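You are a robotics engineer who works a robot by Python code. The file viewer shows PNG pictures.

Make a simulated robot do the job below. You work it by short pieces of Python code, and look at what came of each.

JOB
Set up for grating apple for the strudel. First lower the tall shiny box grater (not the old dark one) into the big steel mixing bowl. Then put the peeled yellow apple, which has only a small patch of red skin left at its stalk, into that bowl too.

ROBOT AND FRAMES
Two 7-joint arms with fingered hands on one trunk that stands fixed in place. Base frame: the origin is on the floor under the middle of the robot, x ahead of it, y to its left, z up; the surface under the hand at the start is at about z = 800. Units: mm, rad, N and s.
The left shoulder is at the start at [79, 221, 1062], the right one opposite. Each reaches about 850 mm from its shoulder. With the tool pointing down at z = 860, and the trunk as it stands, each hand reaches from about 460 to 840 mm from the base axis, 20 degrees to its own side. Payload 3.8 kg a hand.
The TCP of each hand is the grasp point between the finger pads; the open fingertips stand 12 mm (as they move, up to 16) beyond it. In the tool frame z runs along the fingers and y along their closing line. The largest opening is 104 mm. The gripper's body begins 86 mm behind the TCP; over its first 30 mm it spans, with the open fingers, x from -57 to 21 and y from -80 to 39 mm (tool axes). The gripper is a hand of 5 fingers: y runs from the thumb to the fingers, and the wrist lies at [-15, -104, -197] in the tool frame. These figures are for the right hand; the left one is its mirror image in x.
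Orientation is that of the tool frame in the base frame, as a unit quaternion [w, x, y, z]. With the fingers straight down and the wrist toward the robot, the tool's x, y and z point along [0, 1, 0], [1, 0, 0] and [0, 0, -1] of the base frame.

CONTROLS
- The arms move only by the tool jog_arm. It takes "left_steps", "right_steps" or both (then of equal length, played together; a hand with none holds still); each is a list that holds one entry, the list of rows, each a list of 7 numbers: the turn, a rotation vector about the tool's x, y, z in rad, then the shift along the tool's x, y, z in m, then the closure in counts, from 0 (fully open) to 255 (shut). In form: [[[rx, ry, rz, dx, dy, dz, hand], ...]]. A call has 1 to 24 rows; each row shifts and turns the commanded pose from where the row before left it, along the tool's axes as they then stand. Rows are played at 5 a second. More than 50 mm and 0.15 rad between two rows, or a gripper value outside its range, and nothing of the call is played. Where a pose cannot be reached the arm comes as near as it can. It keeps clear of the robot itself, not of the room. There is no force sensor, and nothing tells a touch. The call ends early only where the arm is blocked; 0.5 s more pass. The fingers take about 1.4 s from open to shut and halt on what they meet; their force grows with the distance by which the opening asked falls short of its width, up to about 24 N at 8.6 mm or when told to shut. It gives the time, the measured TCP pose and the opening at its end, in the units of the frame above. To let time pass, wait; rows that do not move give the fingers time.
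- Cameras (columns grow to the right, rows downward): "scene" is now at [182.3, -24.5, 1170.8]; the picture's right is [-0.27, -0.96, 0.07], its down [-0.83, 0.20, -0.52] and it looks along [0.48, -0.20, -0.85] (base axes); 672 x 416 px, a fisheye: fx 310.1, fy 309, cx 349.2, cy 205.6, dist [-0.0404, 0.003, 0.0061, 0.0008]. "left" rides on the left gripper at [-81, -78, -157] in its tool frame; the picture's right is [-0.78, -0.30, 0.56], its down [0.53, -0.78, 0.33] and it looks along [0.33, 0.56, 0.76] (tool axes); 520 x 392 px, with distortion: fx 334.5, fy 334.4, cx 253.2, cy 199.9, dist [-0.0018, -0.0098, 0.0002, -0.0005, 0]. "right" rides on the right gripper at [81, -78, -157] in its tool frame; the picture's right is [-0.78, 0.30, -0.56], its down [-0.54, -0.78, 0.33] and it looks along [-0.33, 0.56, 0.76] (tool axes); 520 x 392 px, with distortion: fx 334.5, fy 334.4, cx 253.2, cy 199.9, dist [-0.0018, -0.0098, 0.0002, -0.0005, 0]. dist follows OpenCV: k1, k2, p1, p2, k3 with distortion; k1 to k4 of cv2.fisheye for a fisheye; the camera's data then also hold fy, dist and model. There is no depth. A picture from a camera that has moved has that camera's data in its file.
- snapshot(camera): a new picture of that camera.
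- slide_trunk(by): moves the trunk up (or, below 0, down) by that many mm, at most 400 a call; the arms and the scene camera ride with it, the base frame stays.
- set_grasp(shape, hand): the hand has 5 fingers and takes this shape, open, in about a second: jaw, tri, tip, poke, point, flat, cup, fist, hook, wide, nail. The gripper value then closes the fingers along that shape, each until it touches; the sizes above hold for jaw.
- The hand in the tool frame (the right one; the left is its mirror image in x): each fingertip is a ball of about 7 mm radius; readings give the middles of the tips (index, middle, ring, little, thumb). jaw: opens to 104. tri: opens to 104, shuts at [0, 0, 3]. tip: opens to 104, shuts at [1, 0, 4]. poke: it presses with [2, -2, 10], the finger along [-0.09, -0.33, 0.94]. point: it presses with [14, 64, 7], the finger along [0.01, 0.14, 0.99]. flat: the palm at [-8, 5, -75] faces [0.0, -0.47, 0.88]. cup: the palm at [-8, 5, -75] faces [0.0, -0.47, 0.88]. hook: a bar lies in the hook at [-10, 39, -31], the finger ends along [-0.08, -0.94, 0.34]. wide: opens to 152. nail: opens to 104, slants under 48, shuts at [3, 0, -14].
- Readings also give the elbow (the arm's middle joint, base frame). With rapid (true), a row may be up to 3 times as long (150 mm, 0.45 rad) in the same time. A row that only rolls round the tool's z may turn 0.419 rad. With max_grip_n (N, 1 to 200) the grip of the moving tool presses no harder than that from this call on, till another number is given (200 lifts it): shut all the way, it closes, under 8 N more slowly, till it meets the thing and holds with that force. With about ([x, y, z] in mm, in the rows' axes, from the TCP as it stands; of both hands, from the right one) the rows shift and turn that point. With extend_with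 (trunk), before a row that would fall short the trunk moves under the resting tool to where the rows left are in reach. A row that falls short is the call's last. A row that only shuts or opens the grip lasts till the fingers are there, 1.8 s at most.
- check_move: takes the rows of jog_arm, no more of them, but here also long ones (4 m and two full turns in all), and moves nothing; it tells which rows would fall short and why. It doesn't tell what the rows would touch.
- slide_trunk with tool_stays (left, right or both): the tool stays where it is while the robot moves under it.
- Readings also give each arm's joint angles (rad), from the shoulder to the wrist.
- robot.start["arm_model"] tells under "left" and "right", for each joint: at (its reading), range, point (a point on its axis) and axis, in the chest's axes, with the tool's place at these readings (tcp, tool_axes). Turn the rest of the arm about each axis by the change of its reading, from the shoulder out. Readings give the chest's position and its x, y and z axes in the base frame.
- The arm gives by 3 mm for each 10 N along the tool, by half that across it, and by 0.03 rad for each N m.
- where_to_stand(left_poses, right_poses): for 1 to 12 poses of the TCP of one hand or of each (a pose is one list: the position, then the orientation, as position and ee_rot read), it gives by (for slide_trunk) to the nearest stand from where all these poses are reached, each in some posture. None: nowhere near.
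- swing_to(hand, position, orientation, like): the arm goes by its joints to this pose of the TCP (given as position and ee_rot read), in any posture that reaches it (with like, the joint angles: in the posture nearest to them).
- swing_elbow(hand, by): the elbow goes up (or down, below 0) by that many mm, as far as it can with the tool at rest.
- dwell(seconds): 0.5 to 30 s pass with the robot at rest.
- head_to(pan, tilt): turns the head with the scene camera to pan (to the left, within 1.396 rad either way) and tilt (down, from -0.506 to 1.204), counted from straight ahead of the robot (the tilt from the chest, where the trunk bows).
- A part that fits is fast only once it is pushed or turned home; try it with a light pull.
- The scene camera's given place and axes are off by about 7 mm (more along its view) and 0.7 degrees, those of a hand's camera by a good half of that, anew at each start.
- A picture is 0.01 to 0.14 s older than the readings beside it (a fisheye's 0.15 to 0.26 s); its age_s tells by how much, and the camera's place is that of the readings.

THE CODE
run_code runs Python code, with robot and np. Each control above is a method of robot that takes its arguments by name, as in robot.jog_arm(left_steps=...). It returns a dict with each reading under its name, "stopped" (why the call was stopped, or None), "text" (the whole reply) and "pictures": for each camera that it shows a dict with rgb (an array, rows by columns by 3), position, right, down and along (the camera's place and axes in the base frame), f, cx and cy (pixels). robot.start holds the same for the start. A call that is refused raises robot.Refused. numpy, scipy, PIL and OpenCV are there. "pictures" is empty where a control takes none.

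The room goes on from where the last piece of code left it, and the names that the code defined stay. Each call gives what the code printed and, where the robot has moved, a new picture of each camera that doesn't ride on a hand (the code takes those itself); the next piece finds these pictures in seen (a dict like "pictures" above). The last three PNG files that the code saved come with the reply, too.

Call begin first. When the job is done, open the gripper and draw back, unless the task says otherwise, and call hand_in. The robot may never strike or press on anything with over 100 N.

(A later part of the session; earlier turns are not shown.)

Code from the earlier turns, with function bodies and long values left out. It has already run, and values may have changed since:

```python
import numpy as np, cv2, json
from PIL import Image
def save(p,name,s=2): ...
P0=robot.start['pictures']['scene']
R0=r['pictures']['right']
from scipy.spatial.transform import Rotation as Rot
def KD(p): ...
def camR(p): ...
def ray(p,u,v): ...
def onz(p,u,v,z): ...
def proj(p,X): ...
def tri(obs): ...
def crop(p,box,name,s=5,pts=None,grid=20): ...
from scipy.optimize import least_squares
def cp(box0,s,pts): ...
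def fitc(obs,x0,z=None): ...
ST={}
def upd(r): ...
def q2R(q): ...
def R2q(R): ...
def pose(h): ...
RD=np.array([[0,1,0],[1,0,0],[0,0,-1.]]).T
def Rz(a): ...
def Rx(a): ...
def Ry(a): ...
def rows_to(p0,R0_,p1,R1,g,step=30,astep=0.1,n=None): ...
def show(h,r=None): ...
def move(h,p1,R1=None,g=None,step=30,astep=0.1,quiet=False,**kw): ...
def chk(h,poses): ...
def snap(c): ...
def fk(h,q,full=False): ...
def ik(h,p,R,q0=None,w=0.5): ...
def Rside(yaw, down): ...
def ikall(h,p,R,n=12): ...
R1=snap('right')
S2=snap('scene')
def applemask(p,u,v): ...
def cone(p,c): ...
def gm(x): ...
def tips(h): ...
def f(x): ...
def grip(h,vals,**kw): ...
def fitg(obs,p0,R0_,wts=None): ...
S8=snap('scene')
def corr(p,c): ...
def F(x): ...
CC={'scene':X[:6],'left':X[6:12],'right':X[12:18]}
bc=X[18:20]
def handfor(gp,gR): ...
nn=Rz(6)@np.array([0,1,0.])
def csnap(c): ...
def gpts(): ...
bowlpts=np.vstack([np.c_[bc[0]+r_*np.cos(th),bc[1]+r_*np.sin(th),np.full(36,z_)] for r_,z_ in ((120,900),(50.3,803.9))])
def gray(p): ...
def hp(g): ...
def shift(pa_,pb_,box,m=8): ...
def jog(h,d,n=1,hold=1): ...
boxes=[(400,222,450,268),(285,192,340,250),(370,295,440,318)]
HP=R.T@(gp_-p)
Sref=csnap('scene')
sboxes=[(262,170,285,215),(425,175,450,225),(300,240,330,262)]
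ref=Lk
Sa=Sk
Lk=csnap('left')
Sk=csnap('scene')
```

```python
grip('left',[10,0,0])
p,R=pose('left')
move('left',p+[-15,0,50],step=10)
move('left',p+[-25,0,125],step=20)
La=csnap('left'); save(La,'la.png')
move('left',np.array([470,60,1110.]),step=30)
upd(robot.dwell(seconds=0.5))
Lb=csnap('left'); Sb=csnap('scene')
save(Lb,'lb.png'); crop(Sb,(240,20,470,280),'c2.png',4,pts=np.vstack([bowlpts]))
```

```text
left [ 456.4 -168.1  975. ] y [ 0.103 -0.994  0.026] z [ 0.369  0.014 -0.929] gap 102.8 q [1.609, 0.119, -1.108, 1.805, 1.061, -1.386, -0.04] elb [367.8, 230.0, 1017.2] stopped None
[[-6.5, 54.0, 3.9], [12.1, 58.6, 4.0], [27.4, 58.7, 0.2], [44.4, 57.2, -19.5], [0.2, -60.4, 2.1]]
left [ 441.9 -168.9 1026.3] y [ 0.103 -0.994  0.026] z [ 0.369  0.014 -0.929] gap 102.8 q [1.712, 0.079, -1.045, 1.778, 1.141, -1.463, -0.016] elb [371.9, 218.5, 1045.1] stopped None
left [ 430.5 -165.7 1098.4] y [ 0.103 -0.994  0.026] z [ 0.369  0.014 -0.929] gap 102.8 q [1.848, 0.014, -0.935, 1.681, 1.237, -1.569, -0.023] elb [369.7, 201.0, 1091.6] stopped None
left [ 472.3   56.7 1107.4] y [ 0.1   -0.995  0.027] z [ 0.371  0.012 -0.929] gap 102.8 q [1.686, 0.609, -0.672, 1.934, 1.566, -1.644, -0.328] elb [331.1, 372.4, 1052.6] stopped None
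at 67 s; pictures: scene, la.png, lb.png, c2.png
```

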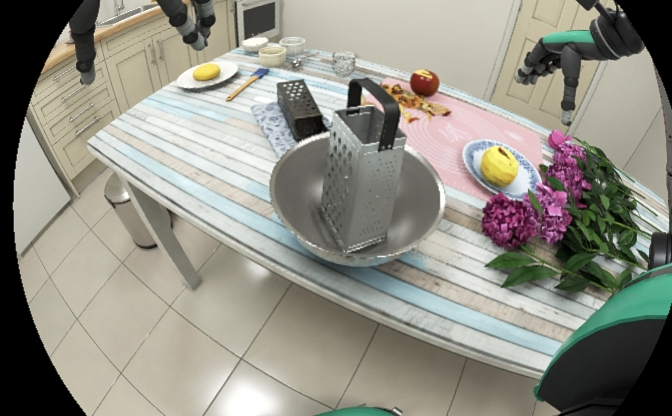

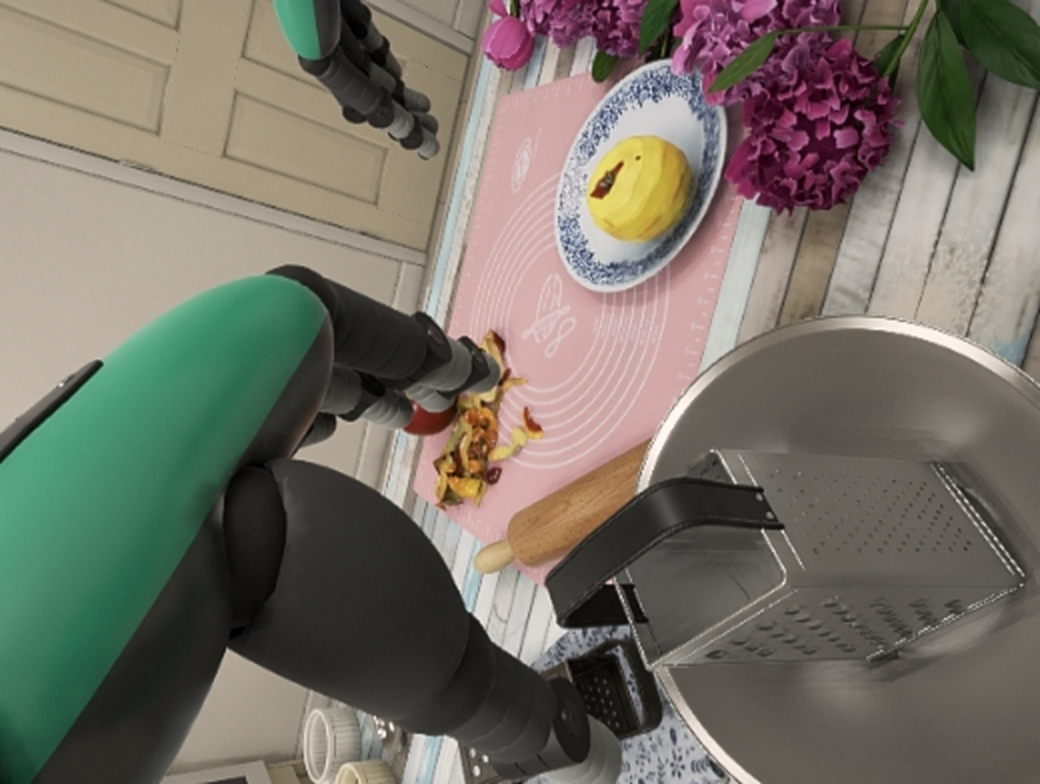

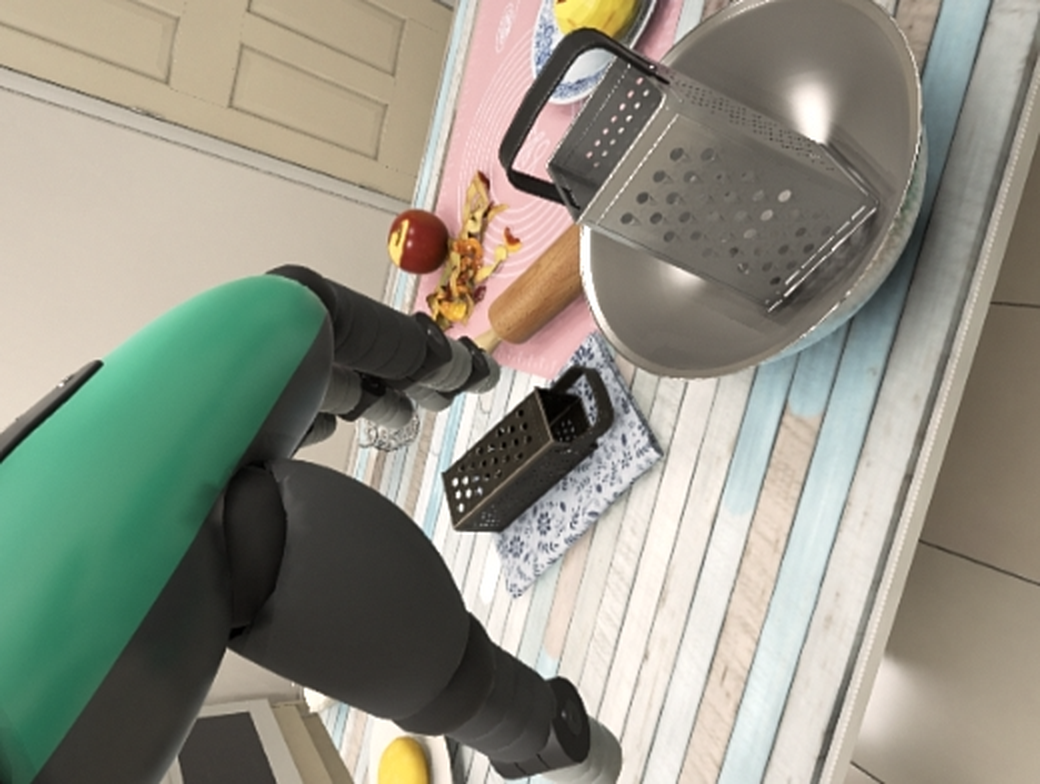

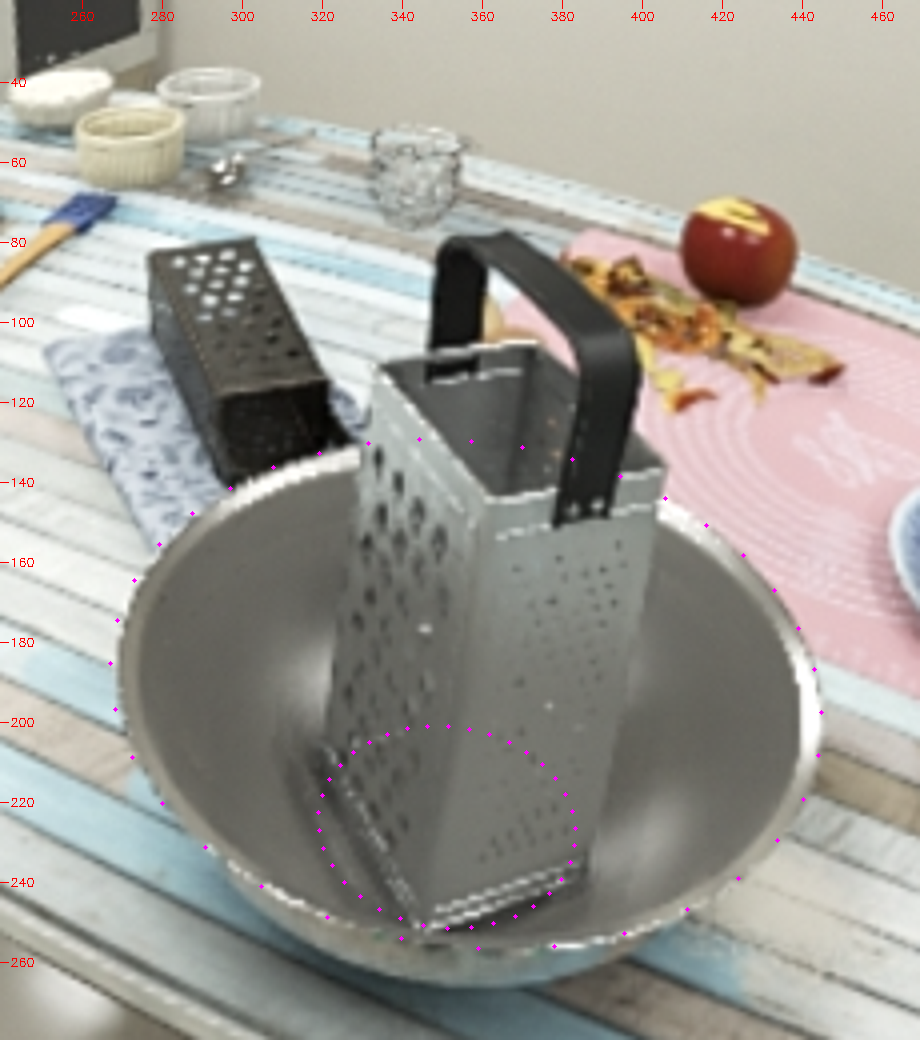

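```python
gk=[(La,k,u/2,v/2) for k,u,v in [('tnl',786,585),('tnr',714,449),('tfl',650,669),('bnl',1028,582),('bnr',943,461),('bfl',868,660)]]
gk+=[(Lb,k,u/2,v/2) for k,u,v in [('tnl',664,93),('tfl',580,223),('tfr',548,167),('bnl',879,203),('bfl',771,311)]]
gk+=[(Sb,k,*uv) for k,uv in zip(['tnl','tnr','tfl','tfr','bnl','bnr'],cp((240,20),4,[(487,503),(670,468),(376,364),(535,342),(422,938),(590,872)]))]
GP,GRm=fitg(gk,[460,-162,813],Rz(6))
# inner and outer rim on the right side
for nm,pts in (('inner',[(668,432),(720,375),(800,340),(860,333),(940,347),(1010,385)]),('outer',[(655,430),(715,360),(800,321),(860,315),(940,329),(1015,368)])):
    Pn=np.array([onz(La,u/2,v/2,899) for u,v in pts]); print(nm,np.linalg.norm(Pn[:,:2]-bc,axis=1).round(1), ((Pn-GP)@GRm[:,1]).round(1))
# apple: ellipsoid of revolution from silhouettes
av=[(corr(P0,CC['scene']),518,114),(corr(S2,CC['scene']),385,118),(corr(R0,CC['right']),185,292),(corr(R1,CC['right']),185,272),(La,328,98),(Sb,497,168)]
rays=[]
for p,u,v in av:
    c=applemask(p,u,v).astype(float); m=c.mean(0); c=c+0.3*(c-m)/np.linalg.norm(c-m,axis=1)[:,None]
    rays.append((p['position'],np.array([ray(p,*q) for q in c[::2]])))
def fe(x):
    R=Rot.from_euler('xy',x[5:7],degrees=True).as_matrix(); A=np.diag(1/np.array([x[3],x[3],x[4]]))@R.T; out=[]
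    for i,(o,D) in enumerate(rays):
        oo=A@(o+x[7+3*i:10+3*i]-x[:3]); DD=D@A.T; DD/=np.linalg.norm(DD,axis=1)[:,None]
        out.append((np.linalg.norm(np.cross(oo,DD),axis=1)-1)*39)
    return np.concatenate(out+[x[7:]*0.7])
s=least_squares(fe,np.r_[486,-485,845,40,36,0,0,np.zeros(18)]); print(s.x[:7].round(1),s.fun.std(),Rot.from_euler('xy',s.x[5:7],degrees=True).as_matrix()[:,2].round(2))
AP=s.x[:3]
st=tri([(av[3][0],210,256),(La,302.5,91),(av[1][0],387.5,100),(av[2][0],203,281)]); print('stalk',st,(st[0]-AP).round(1))
# plate rim and flowers
pl=[(av[3][0],u/2,v/2) for u,v in [(291,540),(320,440),(420,387),(520,430),(570,535),(330,660)]]+[(La,u/2,v/2) for u,v in [(556,215),(605,292),(680,245),(728,140),(600,100),(660,60)]]+[(av[1][0],u/2,v/2) for u,v in [(696,218),(760,182),(840,208),(740,268)]]
print('plate',fitc(pl,[490,-510,85,825]))
print('dark flower',tri([(av[3][0],92,365),(La,405,65),(av[1][0],404,166)]),'leaf tip',tri([(av[3][0],169,350),(La,355,45),(av[1][0],418.5,131)]))
```

```text
grater base [ 458.  -163.9  811.9] rpy [1.4 1.1 6.4] res [ 0.1 -1.5 -0.8 -1.7 -0.8 -1.   0.7 -0.6 -3.  -0.4 -0.  -0.4  2.4  2.8
 -0.  -0.8  0.4 -2.4  3.1  0.   0.6  0.1 -1.2 -1.2 -1.1 -0.9 -2.6 -0.5
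 -0.4 -0.7 -1.6 -0.5 -1.   1.2]
inner [111.3 110.1 109.1 110.5 112.6 113.7] [-105.2 -110.   -93.4  -75.2  -46.4  -16.7]
outer [120.7 119.8 119.  119.1 119.5 119.6] [-112.3 -119.5 -101.6  -82.4  -52.8  -21.1]
[ 486.5 -483.9  846.2   40.7   35.7    8.3  -20.2] 0.7442361583967709 [-0.34 -0.14  0.93]
stalk (array([ 491.8, -484.1,  877.1]), array([2.1, 1.9, 1.7, 1.6])) [ 5.3 -0.2 30.9]
plate (array([ 503.5, -531.1,  100.1,  820.3]), array([-1.2, -1. , -0.8,  0.6,  1.3,  3. , -2.2,  2.6, -1.7,  0.8, -1. ,
       -3. , -0.2,  1. ,  1.9,  0.2]))
dark flower (array([ 369.6, -416.2,  833.2]), array([1.4, 0.6, 1.1])) leaf tip (array([ 394.6, -467.2,  874.8]), array([1.1, 0.6, 0.6]))
at 67 s; pictures: none, as the robot has not moved
```

```python
av2=av+[(corr(S8,CC['scene']),497,168)]
for i,(o,D) in enumerate(rays):
    o=o+s.x[7+3*i:10+3*i]; w=AP-o; d=np.linalg.norm(w); w/=d
    e1=np.cross(w,[0,0,1.]); e1/=np.linalg.norm(e1); e2=np.cross(e1,w)
    Pp=D/(D@w)[:,None]*d; xy=np.c_[Pp@e1,Pp@e2]
    out=[]
    for t in range(0,180,20):
        dv=np.array([np.cos(np.radians(t)),np.sin(np.radians(t))]); pr=xy@dv; d3=dv[0]*e1+dv[1]*e2
        out.append(f"az{np.degrees(np.arctan2(d3[1],d3[0])):.0f}/el{np.degrees(np.arcsin(d3[2])):.0f}:{pr.max()-pr.min():.0f}")
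    print(i,w.round(2),' '.join(out))
crop(La,(260,10,420,160),'c1.png',6)
crop(av[3][0],(130,180,300,370),'c2.png',5)
```

```text
0 [ 0.48 -0.72 -0.5 ] az-146/el0:80 az-136/el17:79 az-123/el34:77 az-105/el49:73 az-75/el58:75 az-37/el58:77 az-7/el49:80 az11/el34:82 az24/el17:81
1 [ 0.51 -0.68 -0.53] az-143/el0:80 az-132/el17:79 az-119/el33:78 az-101/el47:74 az-72/el57:75 az-35/el57:78 az-6/el47:81 az13/el33:81 az26/el17:80
2 [ 0.28 -0.32 -0.9 ] az-138/el0:81 az-120/el8:80 az-101/el16:80 az-81/el22:81 az-59/el25:81 az-37/el25:82 az-16/el22:82 az5/el16:84 az24/el8:80
3 [ 0.28 -0.35 -0.89] az-141/el0:81 az-123/el9:79 az-104/el17:80 az-84/el23:81 az-62/el26:82 az-40/el26:82 az-18/el23:83 az2/el17:84 az21/el9:82
4 [ 0.35 -0.68 -0.65] az-153/el0:81 az-140/el15:79 az-124/el29:80 az-105/el41:78 az-78/el49:78 az-48/el49:80 az-21/el41:80 az-1/el29:82 az14/el15:83
5 [ 0.47 -0.71 -0.53] az-147/el0:80 az-136/el17:78 az-123/el33:77 az-104/el47:75 az-75/el57:75 az-38/el57:77 az-9/el47:80 az10/el33:83 az23/el17:81
at 67 s; pictures: c1.png, c2.png
```

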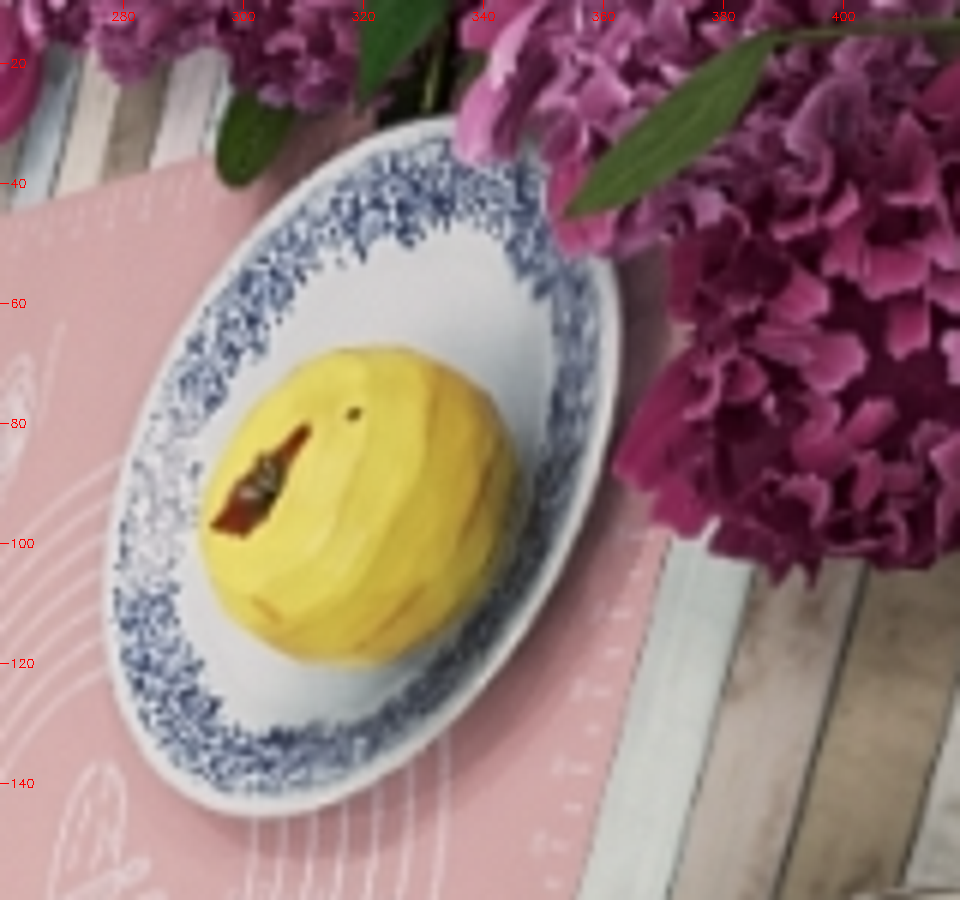

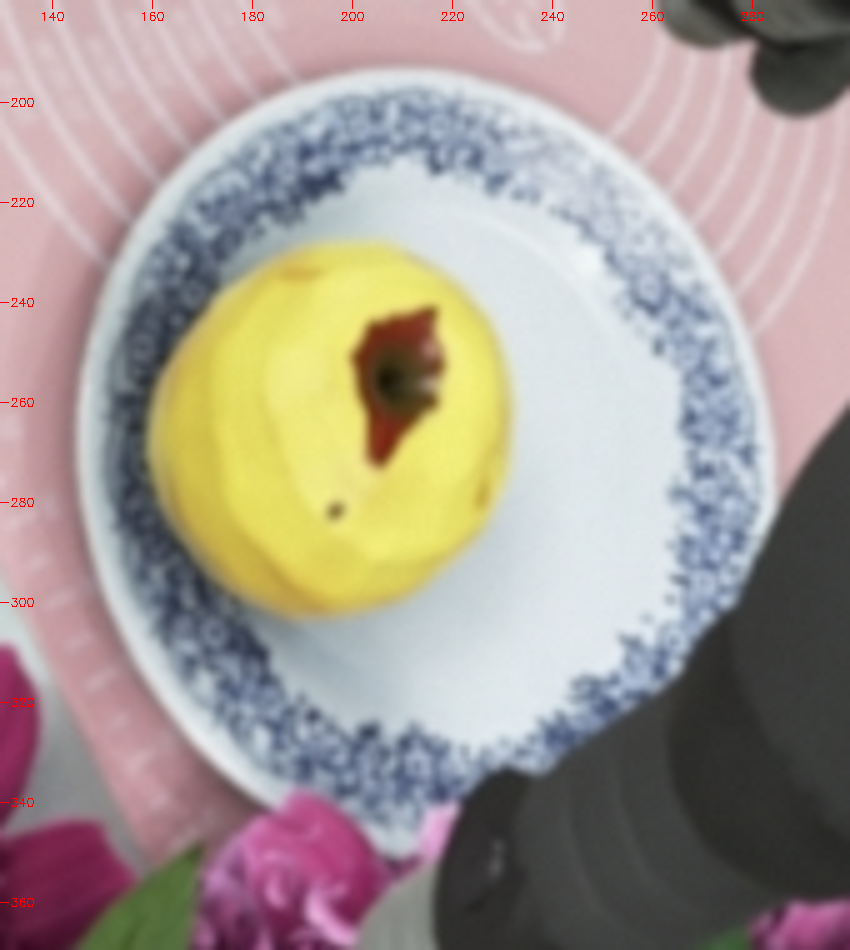

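```python
for yaw in (0,15,30):
    for t1 in (30,40,50):
        Rp=Rz(yaw)@RD@Ry(-t1)
        q,e=ik('right',AP,Rp); q2,e2=ik('right',AP-Rp[:,2]*90,Rp,q)
        print(yaw,t1,Rp[:,2].round(2),q,e,e2,'elb',fk('right',q,True)[2][3].round(),'cam',(AP+Rp@[81,-78,-157]).round(),'wrist',(AP+Rp@[-15,-104,-197]).round())
r=upd(robot.set_grasp(shape='tri',hand='right')); print(ST['right_fingertips'],ST['right_finger_gap'])
grip('right',[30,55,55,55])
Sk=csnap('scene'); crop(Sk,(490,10,620,140),'c1.png',6,pts=tips('right'))
save(snap('right'),'r.png')
grip('right',[0,0])
```

```text
0 30 [ 0.   -0.5  -0.87] [-0.01  1.13  0.36  2.13  0.58 -1.36  0.18] 0.0 0.0 elb [  77. -490.  944.] cam [ 409. -335.  942.] wrist [ 383. -398. 1024.]
0 40 [ 0.   -0.64 -0.77] [-0.03  1.24  0.24  2.18  0.43 -1.38  0.28] 0.0 0.0 elb [  83. -500.  970.] cam [ 409. -321.  914.] wrist [ 383. -369. 1007.]
0 50 [ 0.   -0.77 -0.64] [ 0.06  1.37  0.01  2.2   0.28 -1.42  0.4 ] 0.0 0.0 elb [  97. -508. 1000.] cam [ 409. -312.  885.] wrist [ 383. -343.  984.]
15 30 [ 0.13 -0.48 -0.87] [-0.08  1.    0.51  2.13  0.74 -1.25 -0.22] 0.0 0.0 elb [  57. -475.  916.] cam [ 373. -360.  942.] wrist [ 364. -428. 1024.]
15 40 [ 0.17 -0.62 -0.77] [-0.17  1.03  0.48  2.21  0.52 -1.2  -0.14] 0.0 0.0 elb [  47. -479.  925.] cam [ 369. -347.  914.] wrist [ 356. -400. 1007.]
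15 50 [ 0.2  -0.74 -0.64] [-0.24  1.07  0.42  2.26  0.29 -1.17 -0.04] 0.0 0.0 elb [  42. -484.  935.] cam [ 367. -338.  885.] wrist [ 350. -374.  984.]
30 30 [ 0.25 -0.43 -0.87] [-0.07  0.9   0.6   2.08  0.96 -1.22 -0.62] 0.0 0.0 elb [  50. -461.  895.] cam [ 345. -394.  942.] wrist [ 354. -462. 1024.]
30 40 [ 0.32 -0.56 -0.77] [-0.2   0.89  0.61  2.18  0.78 -1.08 -0.59] 0.0 0.0 elb [  27. -459.  898.] cam [ 337. -382.  914.] wrist [ 339. -436. 1007.]
30 50 [ 0.38 -0.66 -0.64] [-0.32  0.89  0.6   2.25  0.55 -0.95 -0.51] 0.0 0.0 elb [   8. -459.  905.] cam [ 333. -374.  885.] wrist [ 326. -414.  984.]
[[8.7, 58.3, 3.4], [-8.9, 58.0, 3.7], [-24.3, -7.0, -50.2], [-36.6, -7.8, -56.4], [-0.4, -59.5, 2.3]] 102.1
right [ 439.1 -442.1 1039.8] y [ 0.985 -0.173  0.001] z [ 0.002  0.001 -1.   ] gap 82.6 q [0.487, 1.25, 0.538, 2.033, 1.251, -1.836, 0.405] elb [121.1, -501.2, 990.9] stopped None
[[8.7, 48.5, 4.1], [-7.6, 46.8, 4.1], [-24.6, -6.8, -54.9], [-35.8, -8.2, -62.5], [0.2, -48.5, 2.8]]
right [ 439.1 -442.1 1039.8] y [ 0.985 -0.173  0.001] z [ 0.002  0.001 -1.   ] gap 102.6 q [0.487, 1.25, 0.538, 2.033, 1.251, -1.836, 0.405] elb [121.1, -501.2, 990.9] stopped None
[[8.9, 58.1, 3.4], [-7.3, 59.0, 4.5], [-24.6, -6.8, -54.9], [-35.8, -8.2, -62.5], [0.6, -59.9, 2.5]]
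at 71 s; pictures: scene, c1.png, r.png
```

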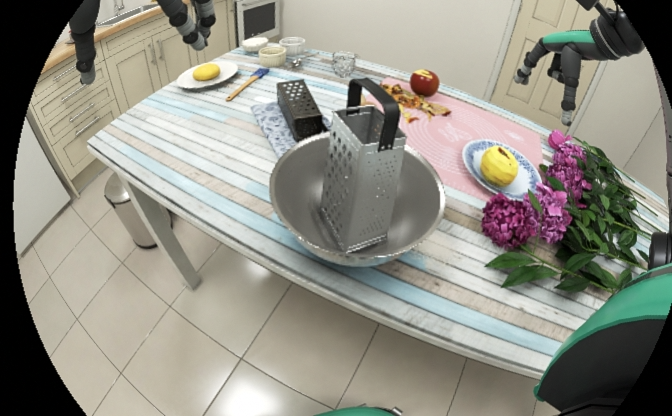

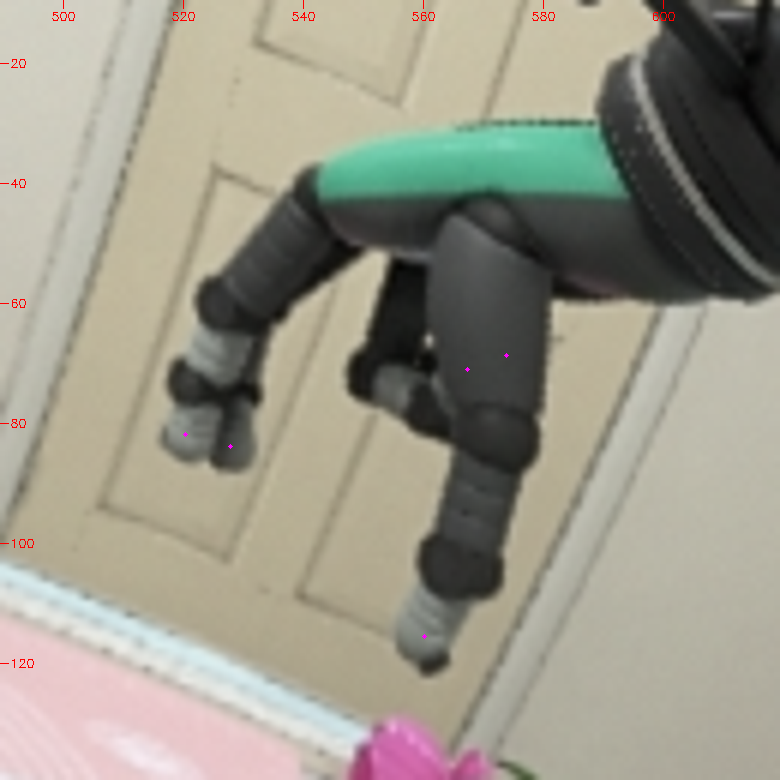

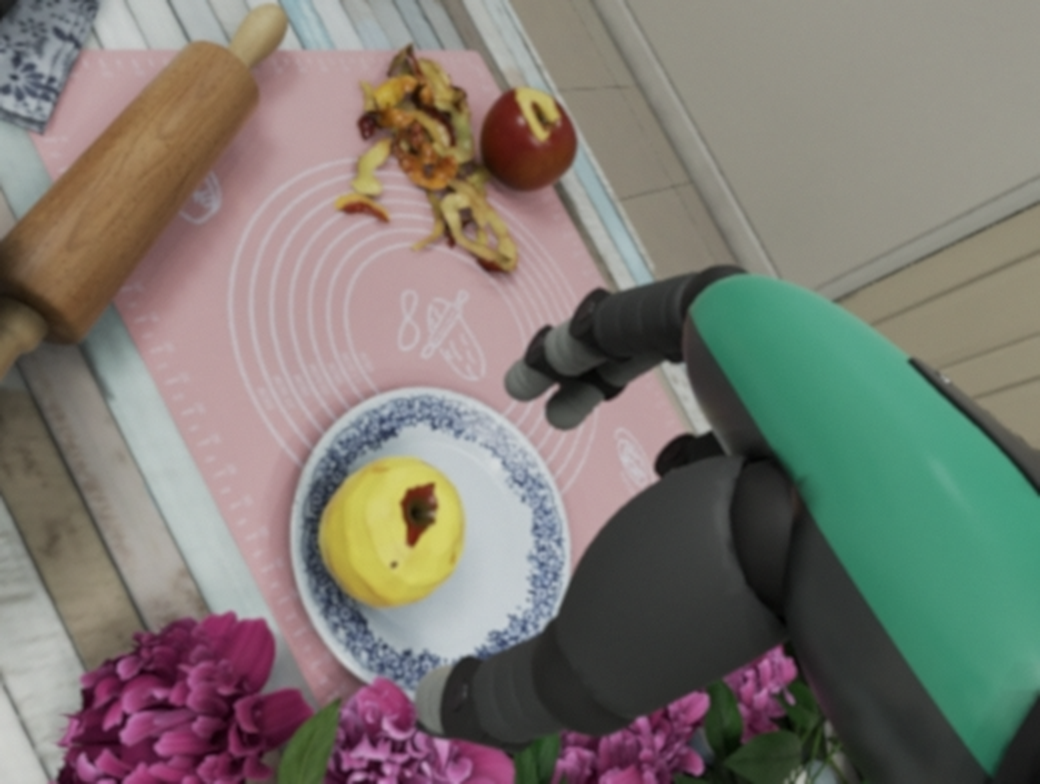

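```python
R1c=av[3][0]; S2c=av[1][0]
print('pink petal',tri([(R1c,191,341),(La,338,33),(S2c,430,124)]))
print('dark petal',tri([(R1c,134,322),(La,365,85),(S2c,392,141)]))
Rp=Rz(6)@RD@Ry(-45)
tp=AP-Rp[:,2]*2
print(tp, 'thumb',(tp+Rp@[0,-60,2]).round(),'cam',(tp+Rp@[81,-78,-157]).round())
up=tp+[0,0,110]
chk('right',[(up+[0,0,50],Rp),(up,Rp),(tp,Rp)])
move('right',up+[0,0,50],Rp,step=20,astep=0.08)
move('right',up-[0,0,25],Rp,step=15)
upd(robot.dwell(seconds=0.5))
Rk=csnap('right'); Sk=csnap('scene')
save(Rk,'r.png'); crop(Sk,(380,20,640,260),'c1.png',4,pts=np.vstack([tips('right'),AP]))
print(proj(Rk,AP))
```

```text
pink petal (array([ 398.1, -486.6,  889. ]), array([7.8, 4.2, 8.2]))
dark petal (array([ 418.1, -434.4,  843.5]), array([5.9, 3.9, 2.3]))
[ 486.37848099 -482.47524994  847.56634055] thumb [ 427. -490.  846.] cam [ 391. -323.  901.]
every row is in reach
right fingertips at the last pose, as now bent (base frame): [[544.0, -472.0, 840.0], [546.0, -484.0, 851.0], [477.0, -462.0, 905.0], [477.0, -464.0, 918.0], [427.0, -490.0, 848.0]]
right [ 487.2 -483.3 1009. ] y [ 0.995  0.1   -0.005] z [ 0.068 -0.703 -0.708] gap 102.6 q [0.293, 1.401, 0.346, 2.183, 0.756, -1.571, 0.021] elb [106.8, -509.7, 1023.2] stopped None
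right [ 485.5 -481.   932.1] y [ 0.994  0.11  -0.004] z [ 0.075 -0.702 -0.709] gap 102.6 q [0.089, 1.194, 0.375, 2.244, 0.524, -1.497, 0.002] elb [89.9, -497.6, 963.2] stopped None
[[131.56430286 233.69175464]]
at 76 s; pictures: scene, r.png, c1.png
```

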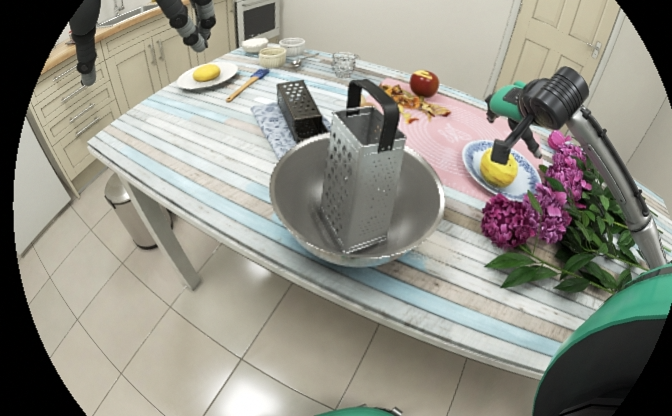

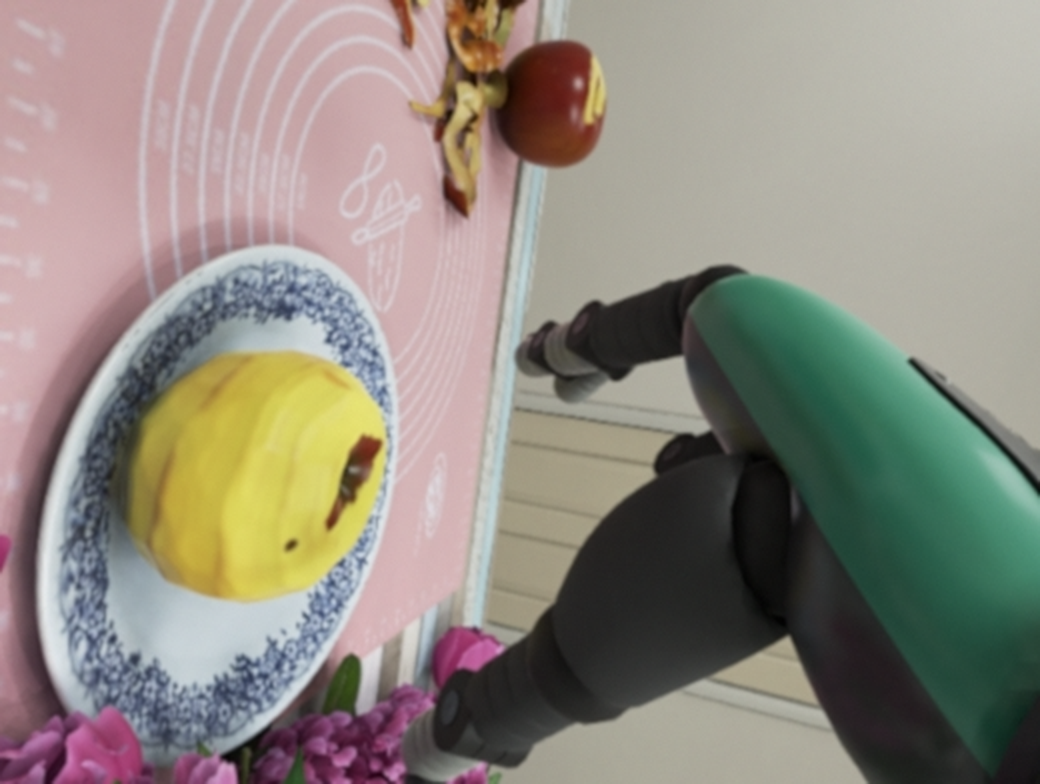

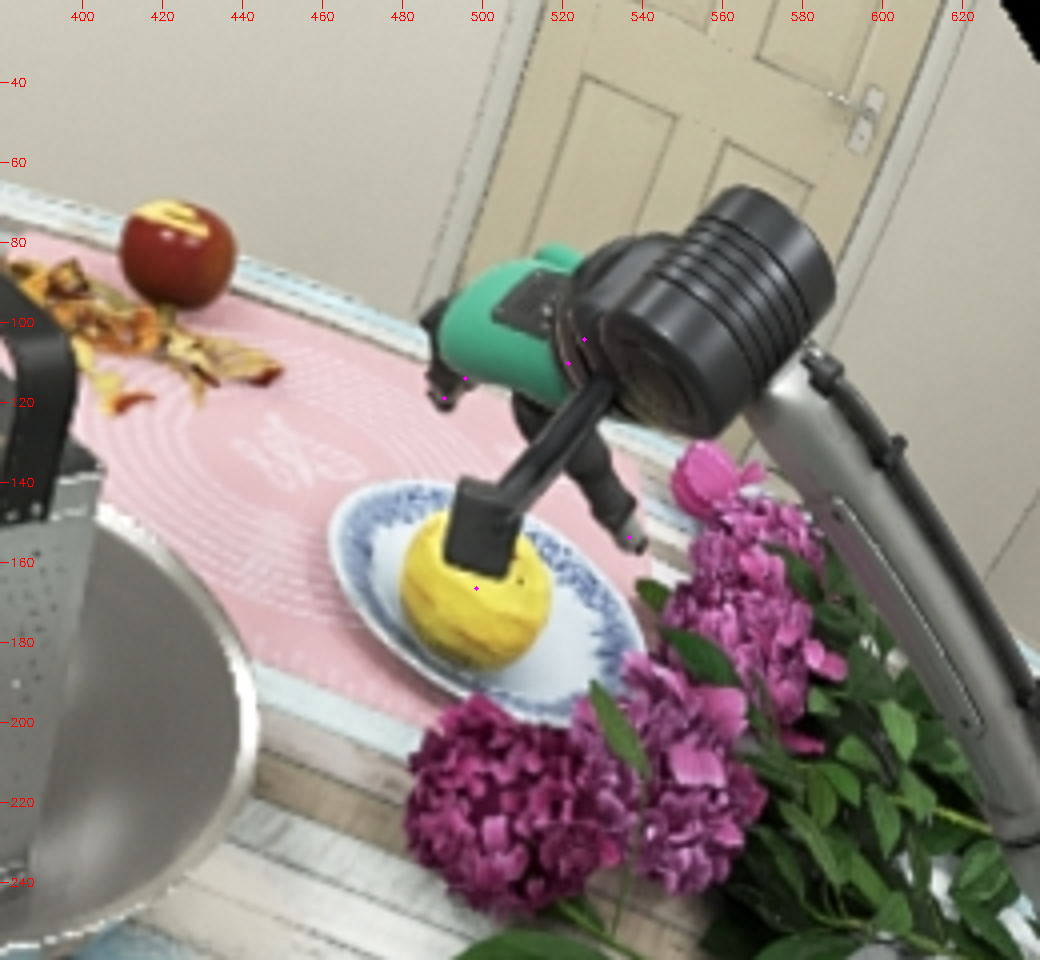

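```python
c=applemask(Rk,126,238); ax,ang=cone(Rk,c); uv=proj(Rk,Rk['position']+ax*100)[0]
Rk0=Rk; ob1=(Rk,*uv)
print(uv,tri([ob1,(R1c,196.5,264.9),(av[2][0],193,286.6)]))
r=upd(robot.swing_elbow(hand='right',by=35)); show('right',r)
AP=np.array([485.5,-483,844.])
tp=AP-Rp[:,2]*2
move('right',tp+[0,0,42],Rp,step=10)
upd(robot.dwell(seconds=0.5))
Rk=csnap('right'); Sk=csnap('scene')
c=applemask(Rk,*proj(Rk,AP)[0]); ax,ang=cone(Rk,c); uv=proj(Rk,Rk['position']+ax*100)[0]; print(uv,proj(Rk,AP),tri([ob1,(Rk,*uv),(R1c,196.5,264.9)]))
crop(Rk,(0,0,520,392),'r.png',2,pts=np.vstack([tips('right'),AP])); crop(Sk,(420,60,672,320),'c1.png',4,pts=np.vstack([tips('right'),AP]))
```

```text
[130.8874716  235.22850334] (array([ 485.9, -484.9,  845.6]), array([0. , 0.3, 0.3]))
right [ 487.  -481.2  931.6] y [0.994 0.106 0.005] z [ 0.079 -0.705 -0.705] gap 102.6 q [-0.082, 1.306, 0.501, 2.248, 0.578, -1.438, 0.099] elb [83.7, -507.1, 993.2] stopped None
right [ 484.8 -482.5  887.9] y [ 0.994  0.107 -0.006] z [ 0.071 -0.701 -0.709] gap 102.6 q [-0.136, 1.25, 0.433, 2.246, 0.471, -1.375, 0.134] elb [75.1, -500.2, 975.7] stopped None
[191.2276132  245.81231294] [[188.73487908 243.79573174]] (array([ 486.3, -485.6,  844.8]), array([0.2, 0.2, 0.1]))
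at 79 s; pictures: scene, r.png, c1.png
```

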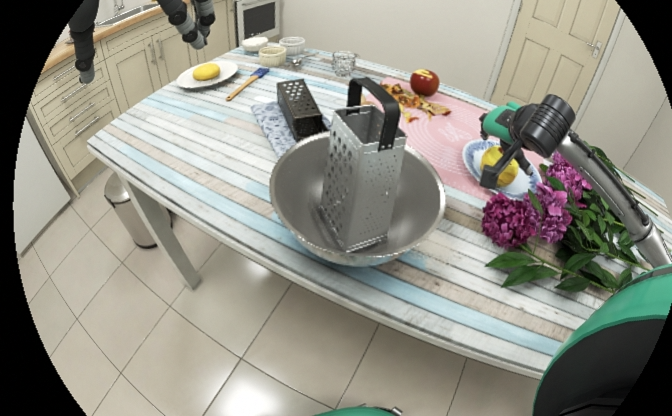

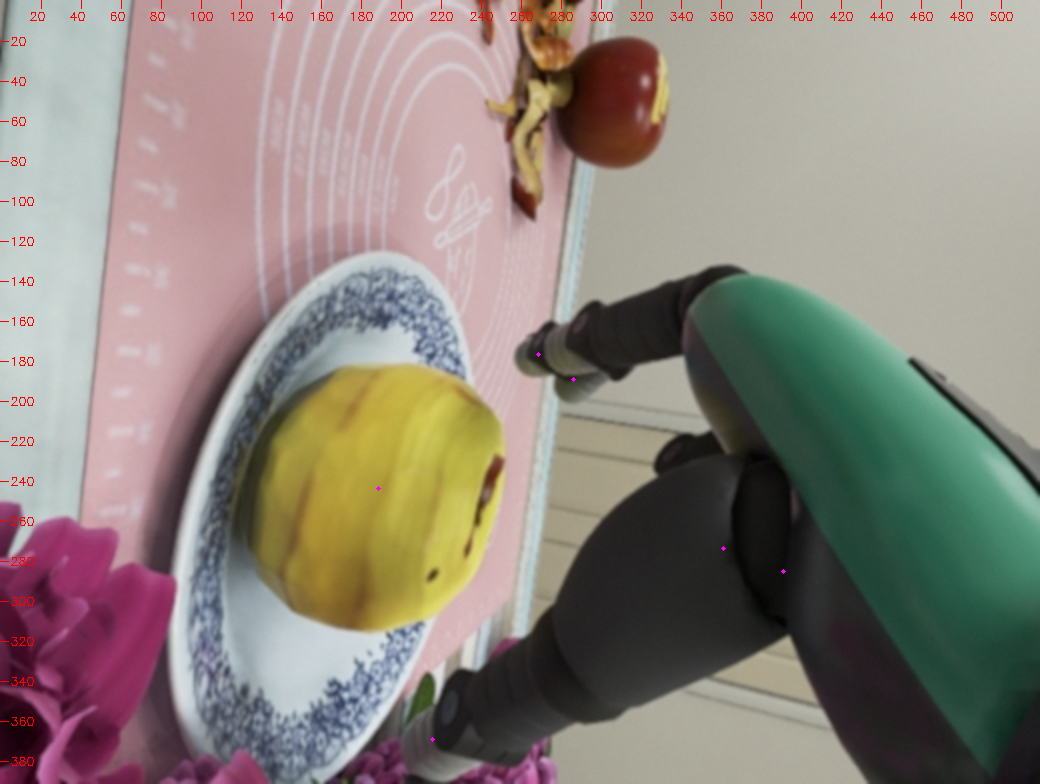

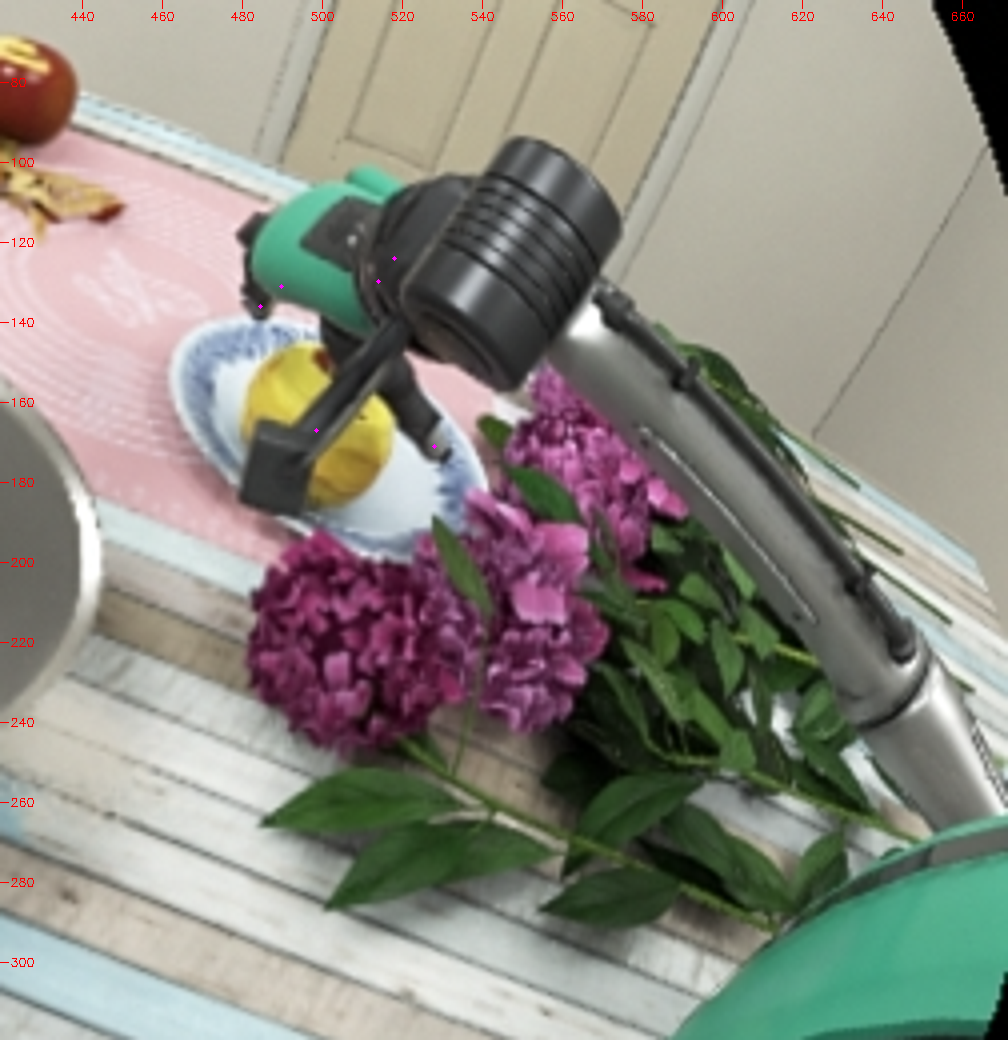

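```python
def applemask2(p,u,v,th=0.72):
    im=cv2.GaussianBlur(p['rgb'].astype(np.float32),(0,0),0.7)
    m=((im[...,2]<th*im[...,1])&(im[...,0]<1.6*im[...,1])).astype(np.uint8)
    n,lab=cv2.connectedComponents(m); k=lab[int(v),int(u)]
    c=max(cv2.findContours((lab==k).astype(np.uint8),cv2.RETR_EXTERNAL,cv2.CHAIN_APPROX_NONE)[0],key=len)
    h=cv2.convexHull(c); mm=np.zeros_like(m); cv2.fillPoly(mm,[h],1)
    return cv2.findContours(mm,cv2.RETR_EXTERNAL,cv2.CHAIN_APPROX_NONE)[0][0][:,0]
def widths(p,c,C):
    D=np.array([ray(p,*q) for q in c]); o=p['position']; w=C-o; d=np.linalg.norm(w); w/=d
    e1=np.cross(w,[0,0,1.]); e1/=np.linalg.norm(e1); e2=np.cross(e1,w)
    xy=np.c_[D@e1,D@e2]*d; out=[]
    for t in range(0,180,15):
        dv=np.array([np.cos(np.radians(t)),np.sin(np.radians(t))]); pr=xy@dv; d3=dv[0]*e1+dv[1]*e2
        out.append(f"az{np.degrees(np.arctan2(d3[1],d3[0])):.0f}/el{np.degrees(np.arcsin(d3[2])):.0f}:{pr.max()-pr.min():.0f}")
    print(' '.join(out))
ims=[];obs2=[]
for p in (Rk0,Rk,R1c,La):
    u,v=proj(p,AP)[0]; c=applemask2(p,u-5,v+3); ax,_=cone(p,c); obs2.append((p,*proj(p,p['position']+100*ax)[0]))
    widths(p,c,AP)
    im=p['rgb'].copy(); im[c[::3,1],c[::3,0]]=(255,0,0)
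    ims.append(np.array(Image.fromarray(im).crop((int(u)-85,int(v)-85,int(u)+85,int(v)+85)).resize((510,510),Image.BICUBIC)))
print(tri(obs2))
Image.fromarray(np.vstack([np.hstack(ims[:2]),np.hstack(ims[2:])])).save('c1.png')
```

```text
az-149/el0:81 az-140/el12:79 az-130/el24:79 az-118/el34:78 az-103/el44:76 az-83/el51:77 az-59/el53:77 az-35/el51:78 az-15/el44:82 az0/el34:83 az12/el24:82 az22/el12:83
az-148/el0:80 az-142/el13:79 az-134/el26:79 az-124/el39:78 az-110/el50:76 az-89/el59:75 az-58/el63:77 az-28/el59:79 az-7/el50:82 az7/el39:83 az17/el26:82 az25/el13:82
az-141/el0:81 az-127/el7:79 az-113/el13:80 az-99/el18:81 az-84/el23:81 az-67/el25:81 az-51/el26:82 az-34/el25:82 az-18/el23:83 az-3/el18:84 az12/el13:83 az26/el7:82
az-153/el0:81 az-143/el11:80 az-133/el22:80 az-120/el33:80 az-105/el41:77 az-86/el47:78 az-63/el49:78 az-41/el47:80 az-22/el41:80 az-6/el33:83 az6/el22:83 az17/el11:82
(array([ 487.7, -486.7,  842.9]), array([0.8, 1.1, 0.6, 1.7]))
at 79 s; pictures: c1.png
```

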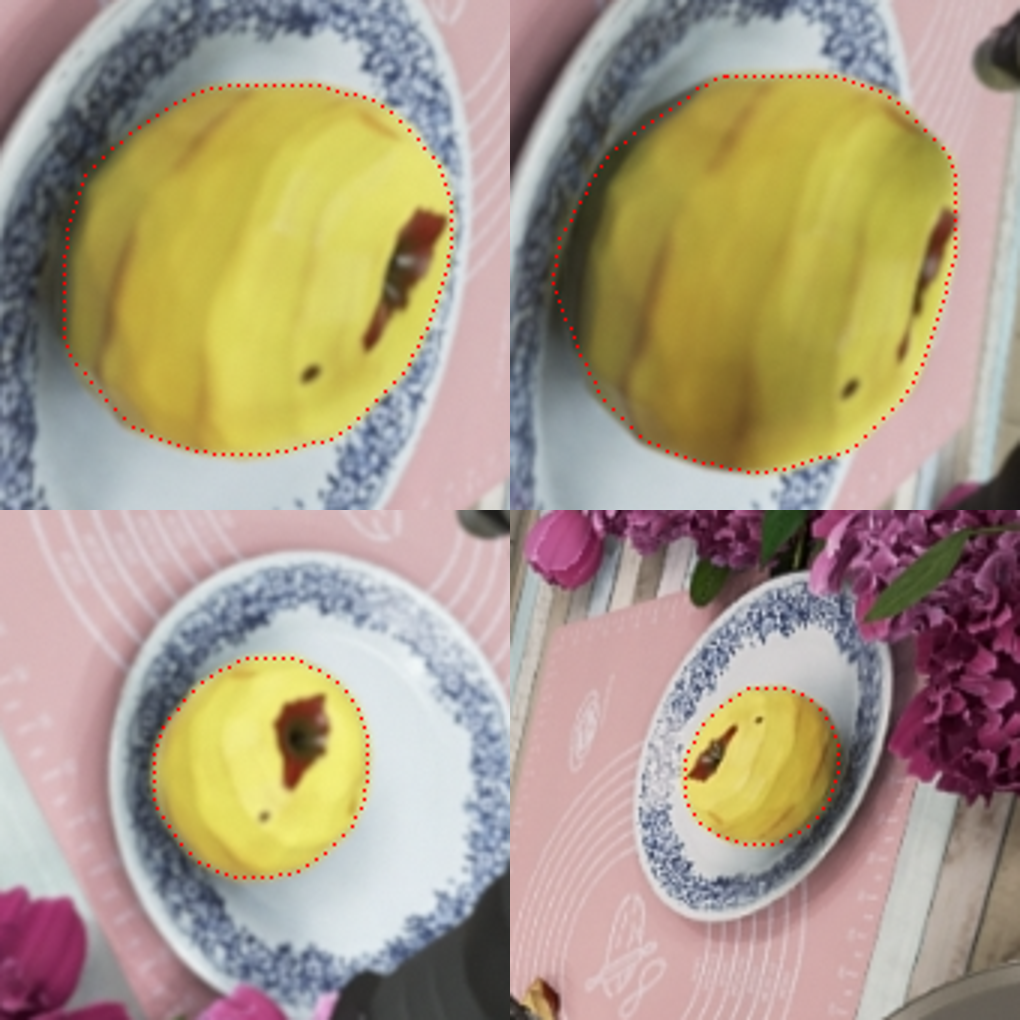

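```python
AP=np.array([486.5,-485.3,844.])
tp=AP-Rp[:,2]*2
move('right',tp+[0,0,15],Rp,step=8)
move('right',tp,Rp,step=5)
upd(robot.dwell(seconds=0.5))
Rk=csnap('right'); Sk=csnap('scene')
c=applemask2(Rk,*proj(Rk,AP)[0]); ax,ang=cone(Rk,c); uv=proj(Rk,Rk['position']+ax*100)[0]; print(uv,proj(Rk,AP))
p,R=pose('right'); print('apple in tool',(R.T@(AP-p)).round(1))
crop(Rk,(0,0,520,392),'r.png',2,pts=np.vstack([tips('right'),AP])); crop(Sk,(420,60,672,320),'c1.png',4,pts=np.vstack([tips('right'),AP]))
```

```text
right [ 485.7 -484.2  860.5] y [0.994 0.108 0.001] z [ 0.077 -0.705 -0.705] gap 102.6 q [-0.183, 1.241, 0.393, 2.231, 0.401, -1.312, 0.183] elb [71.8, -499.5, 973.8] stopped None
right [ 487.3 -483.2  845.8] y [0.995 0.099 0.   ] z [ 0.07  -0.704 -0.707] gap 102.6 q [-0.178, 1.248, 0.34, 2.218, 0.365, -1.299, 0.225] elb [70.5, -501.5, 972.5] stopped None
[248.26082113 252.0750488 ] [[250.07239324 261.87005765]]
apple in tool [-0.2 -1.   2.8]
at 82 s; pictures: scene, r.png, c1.png
```

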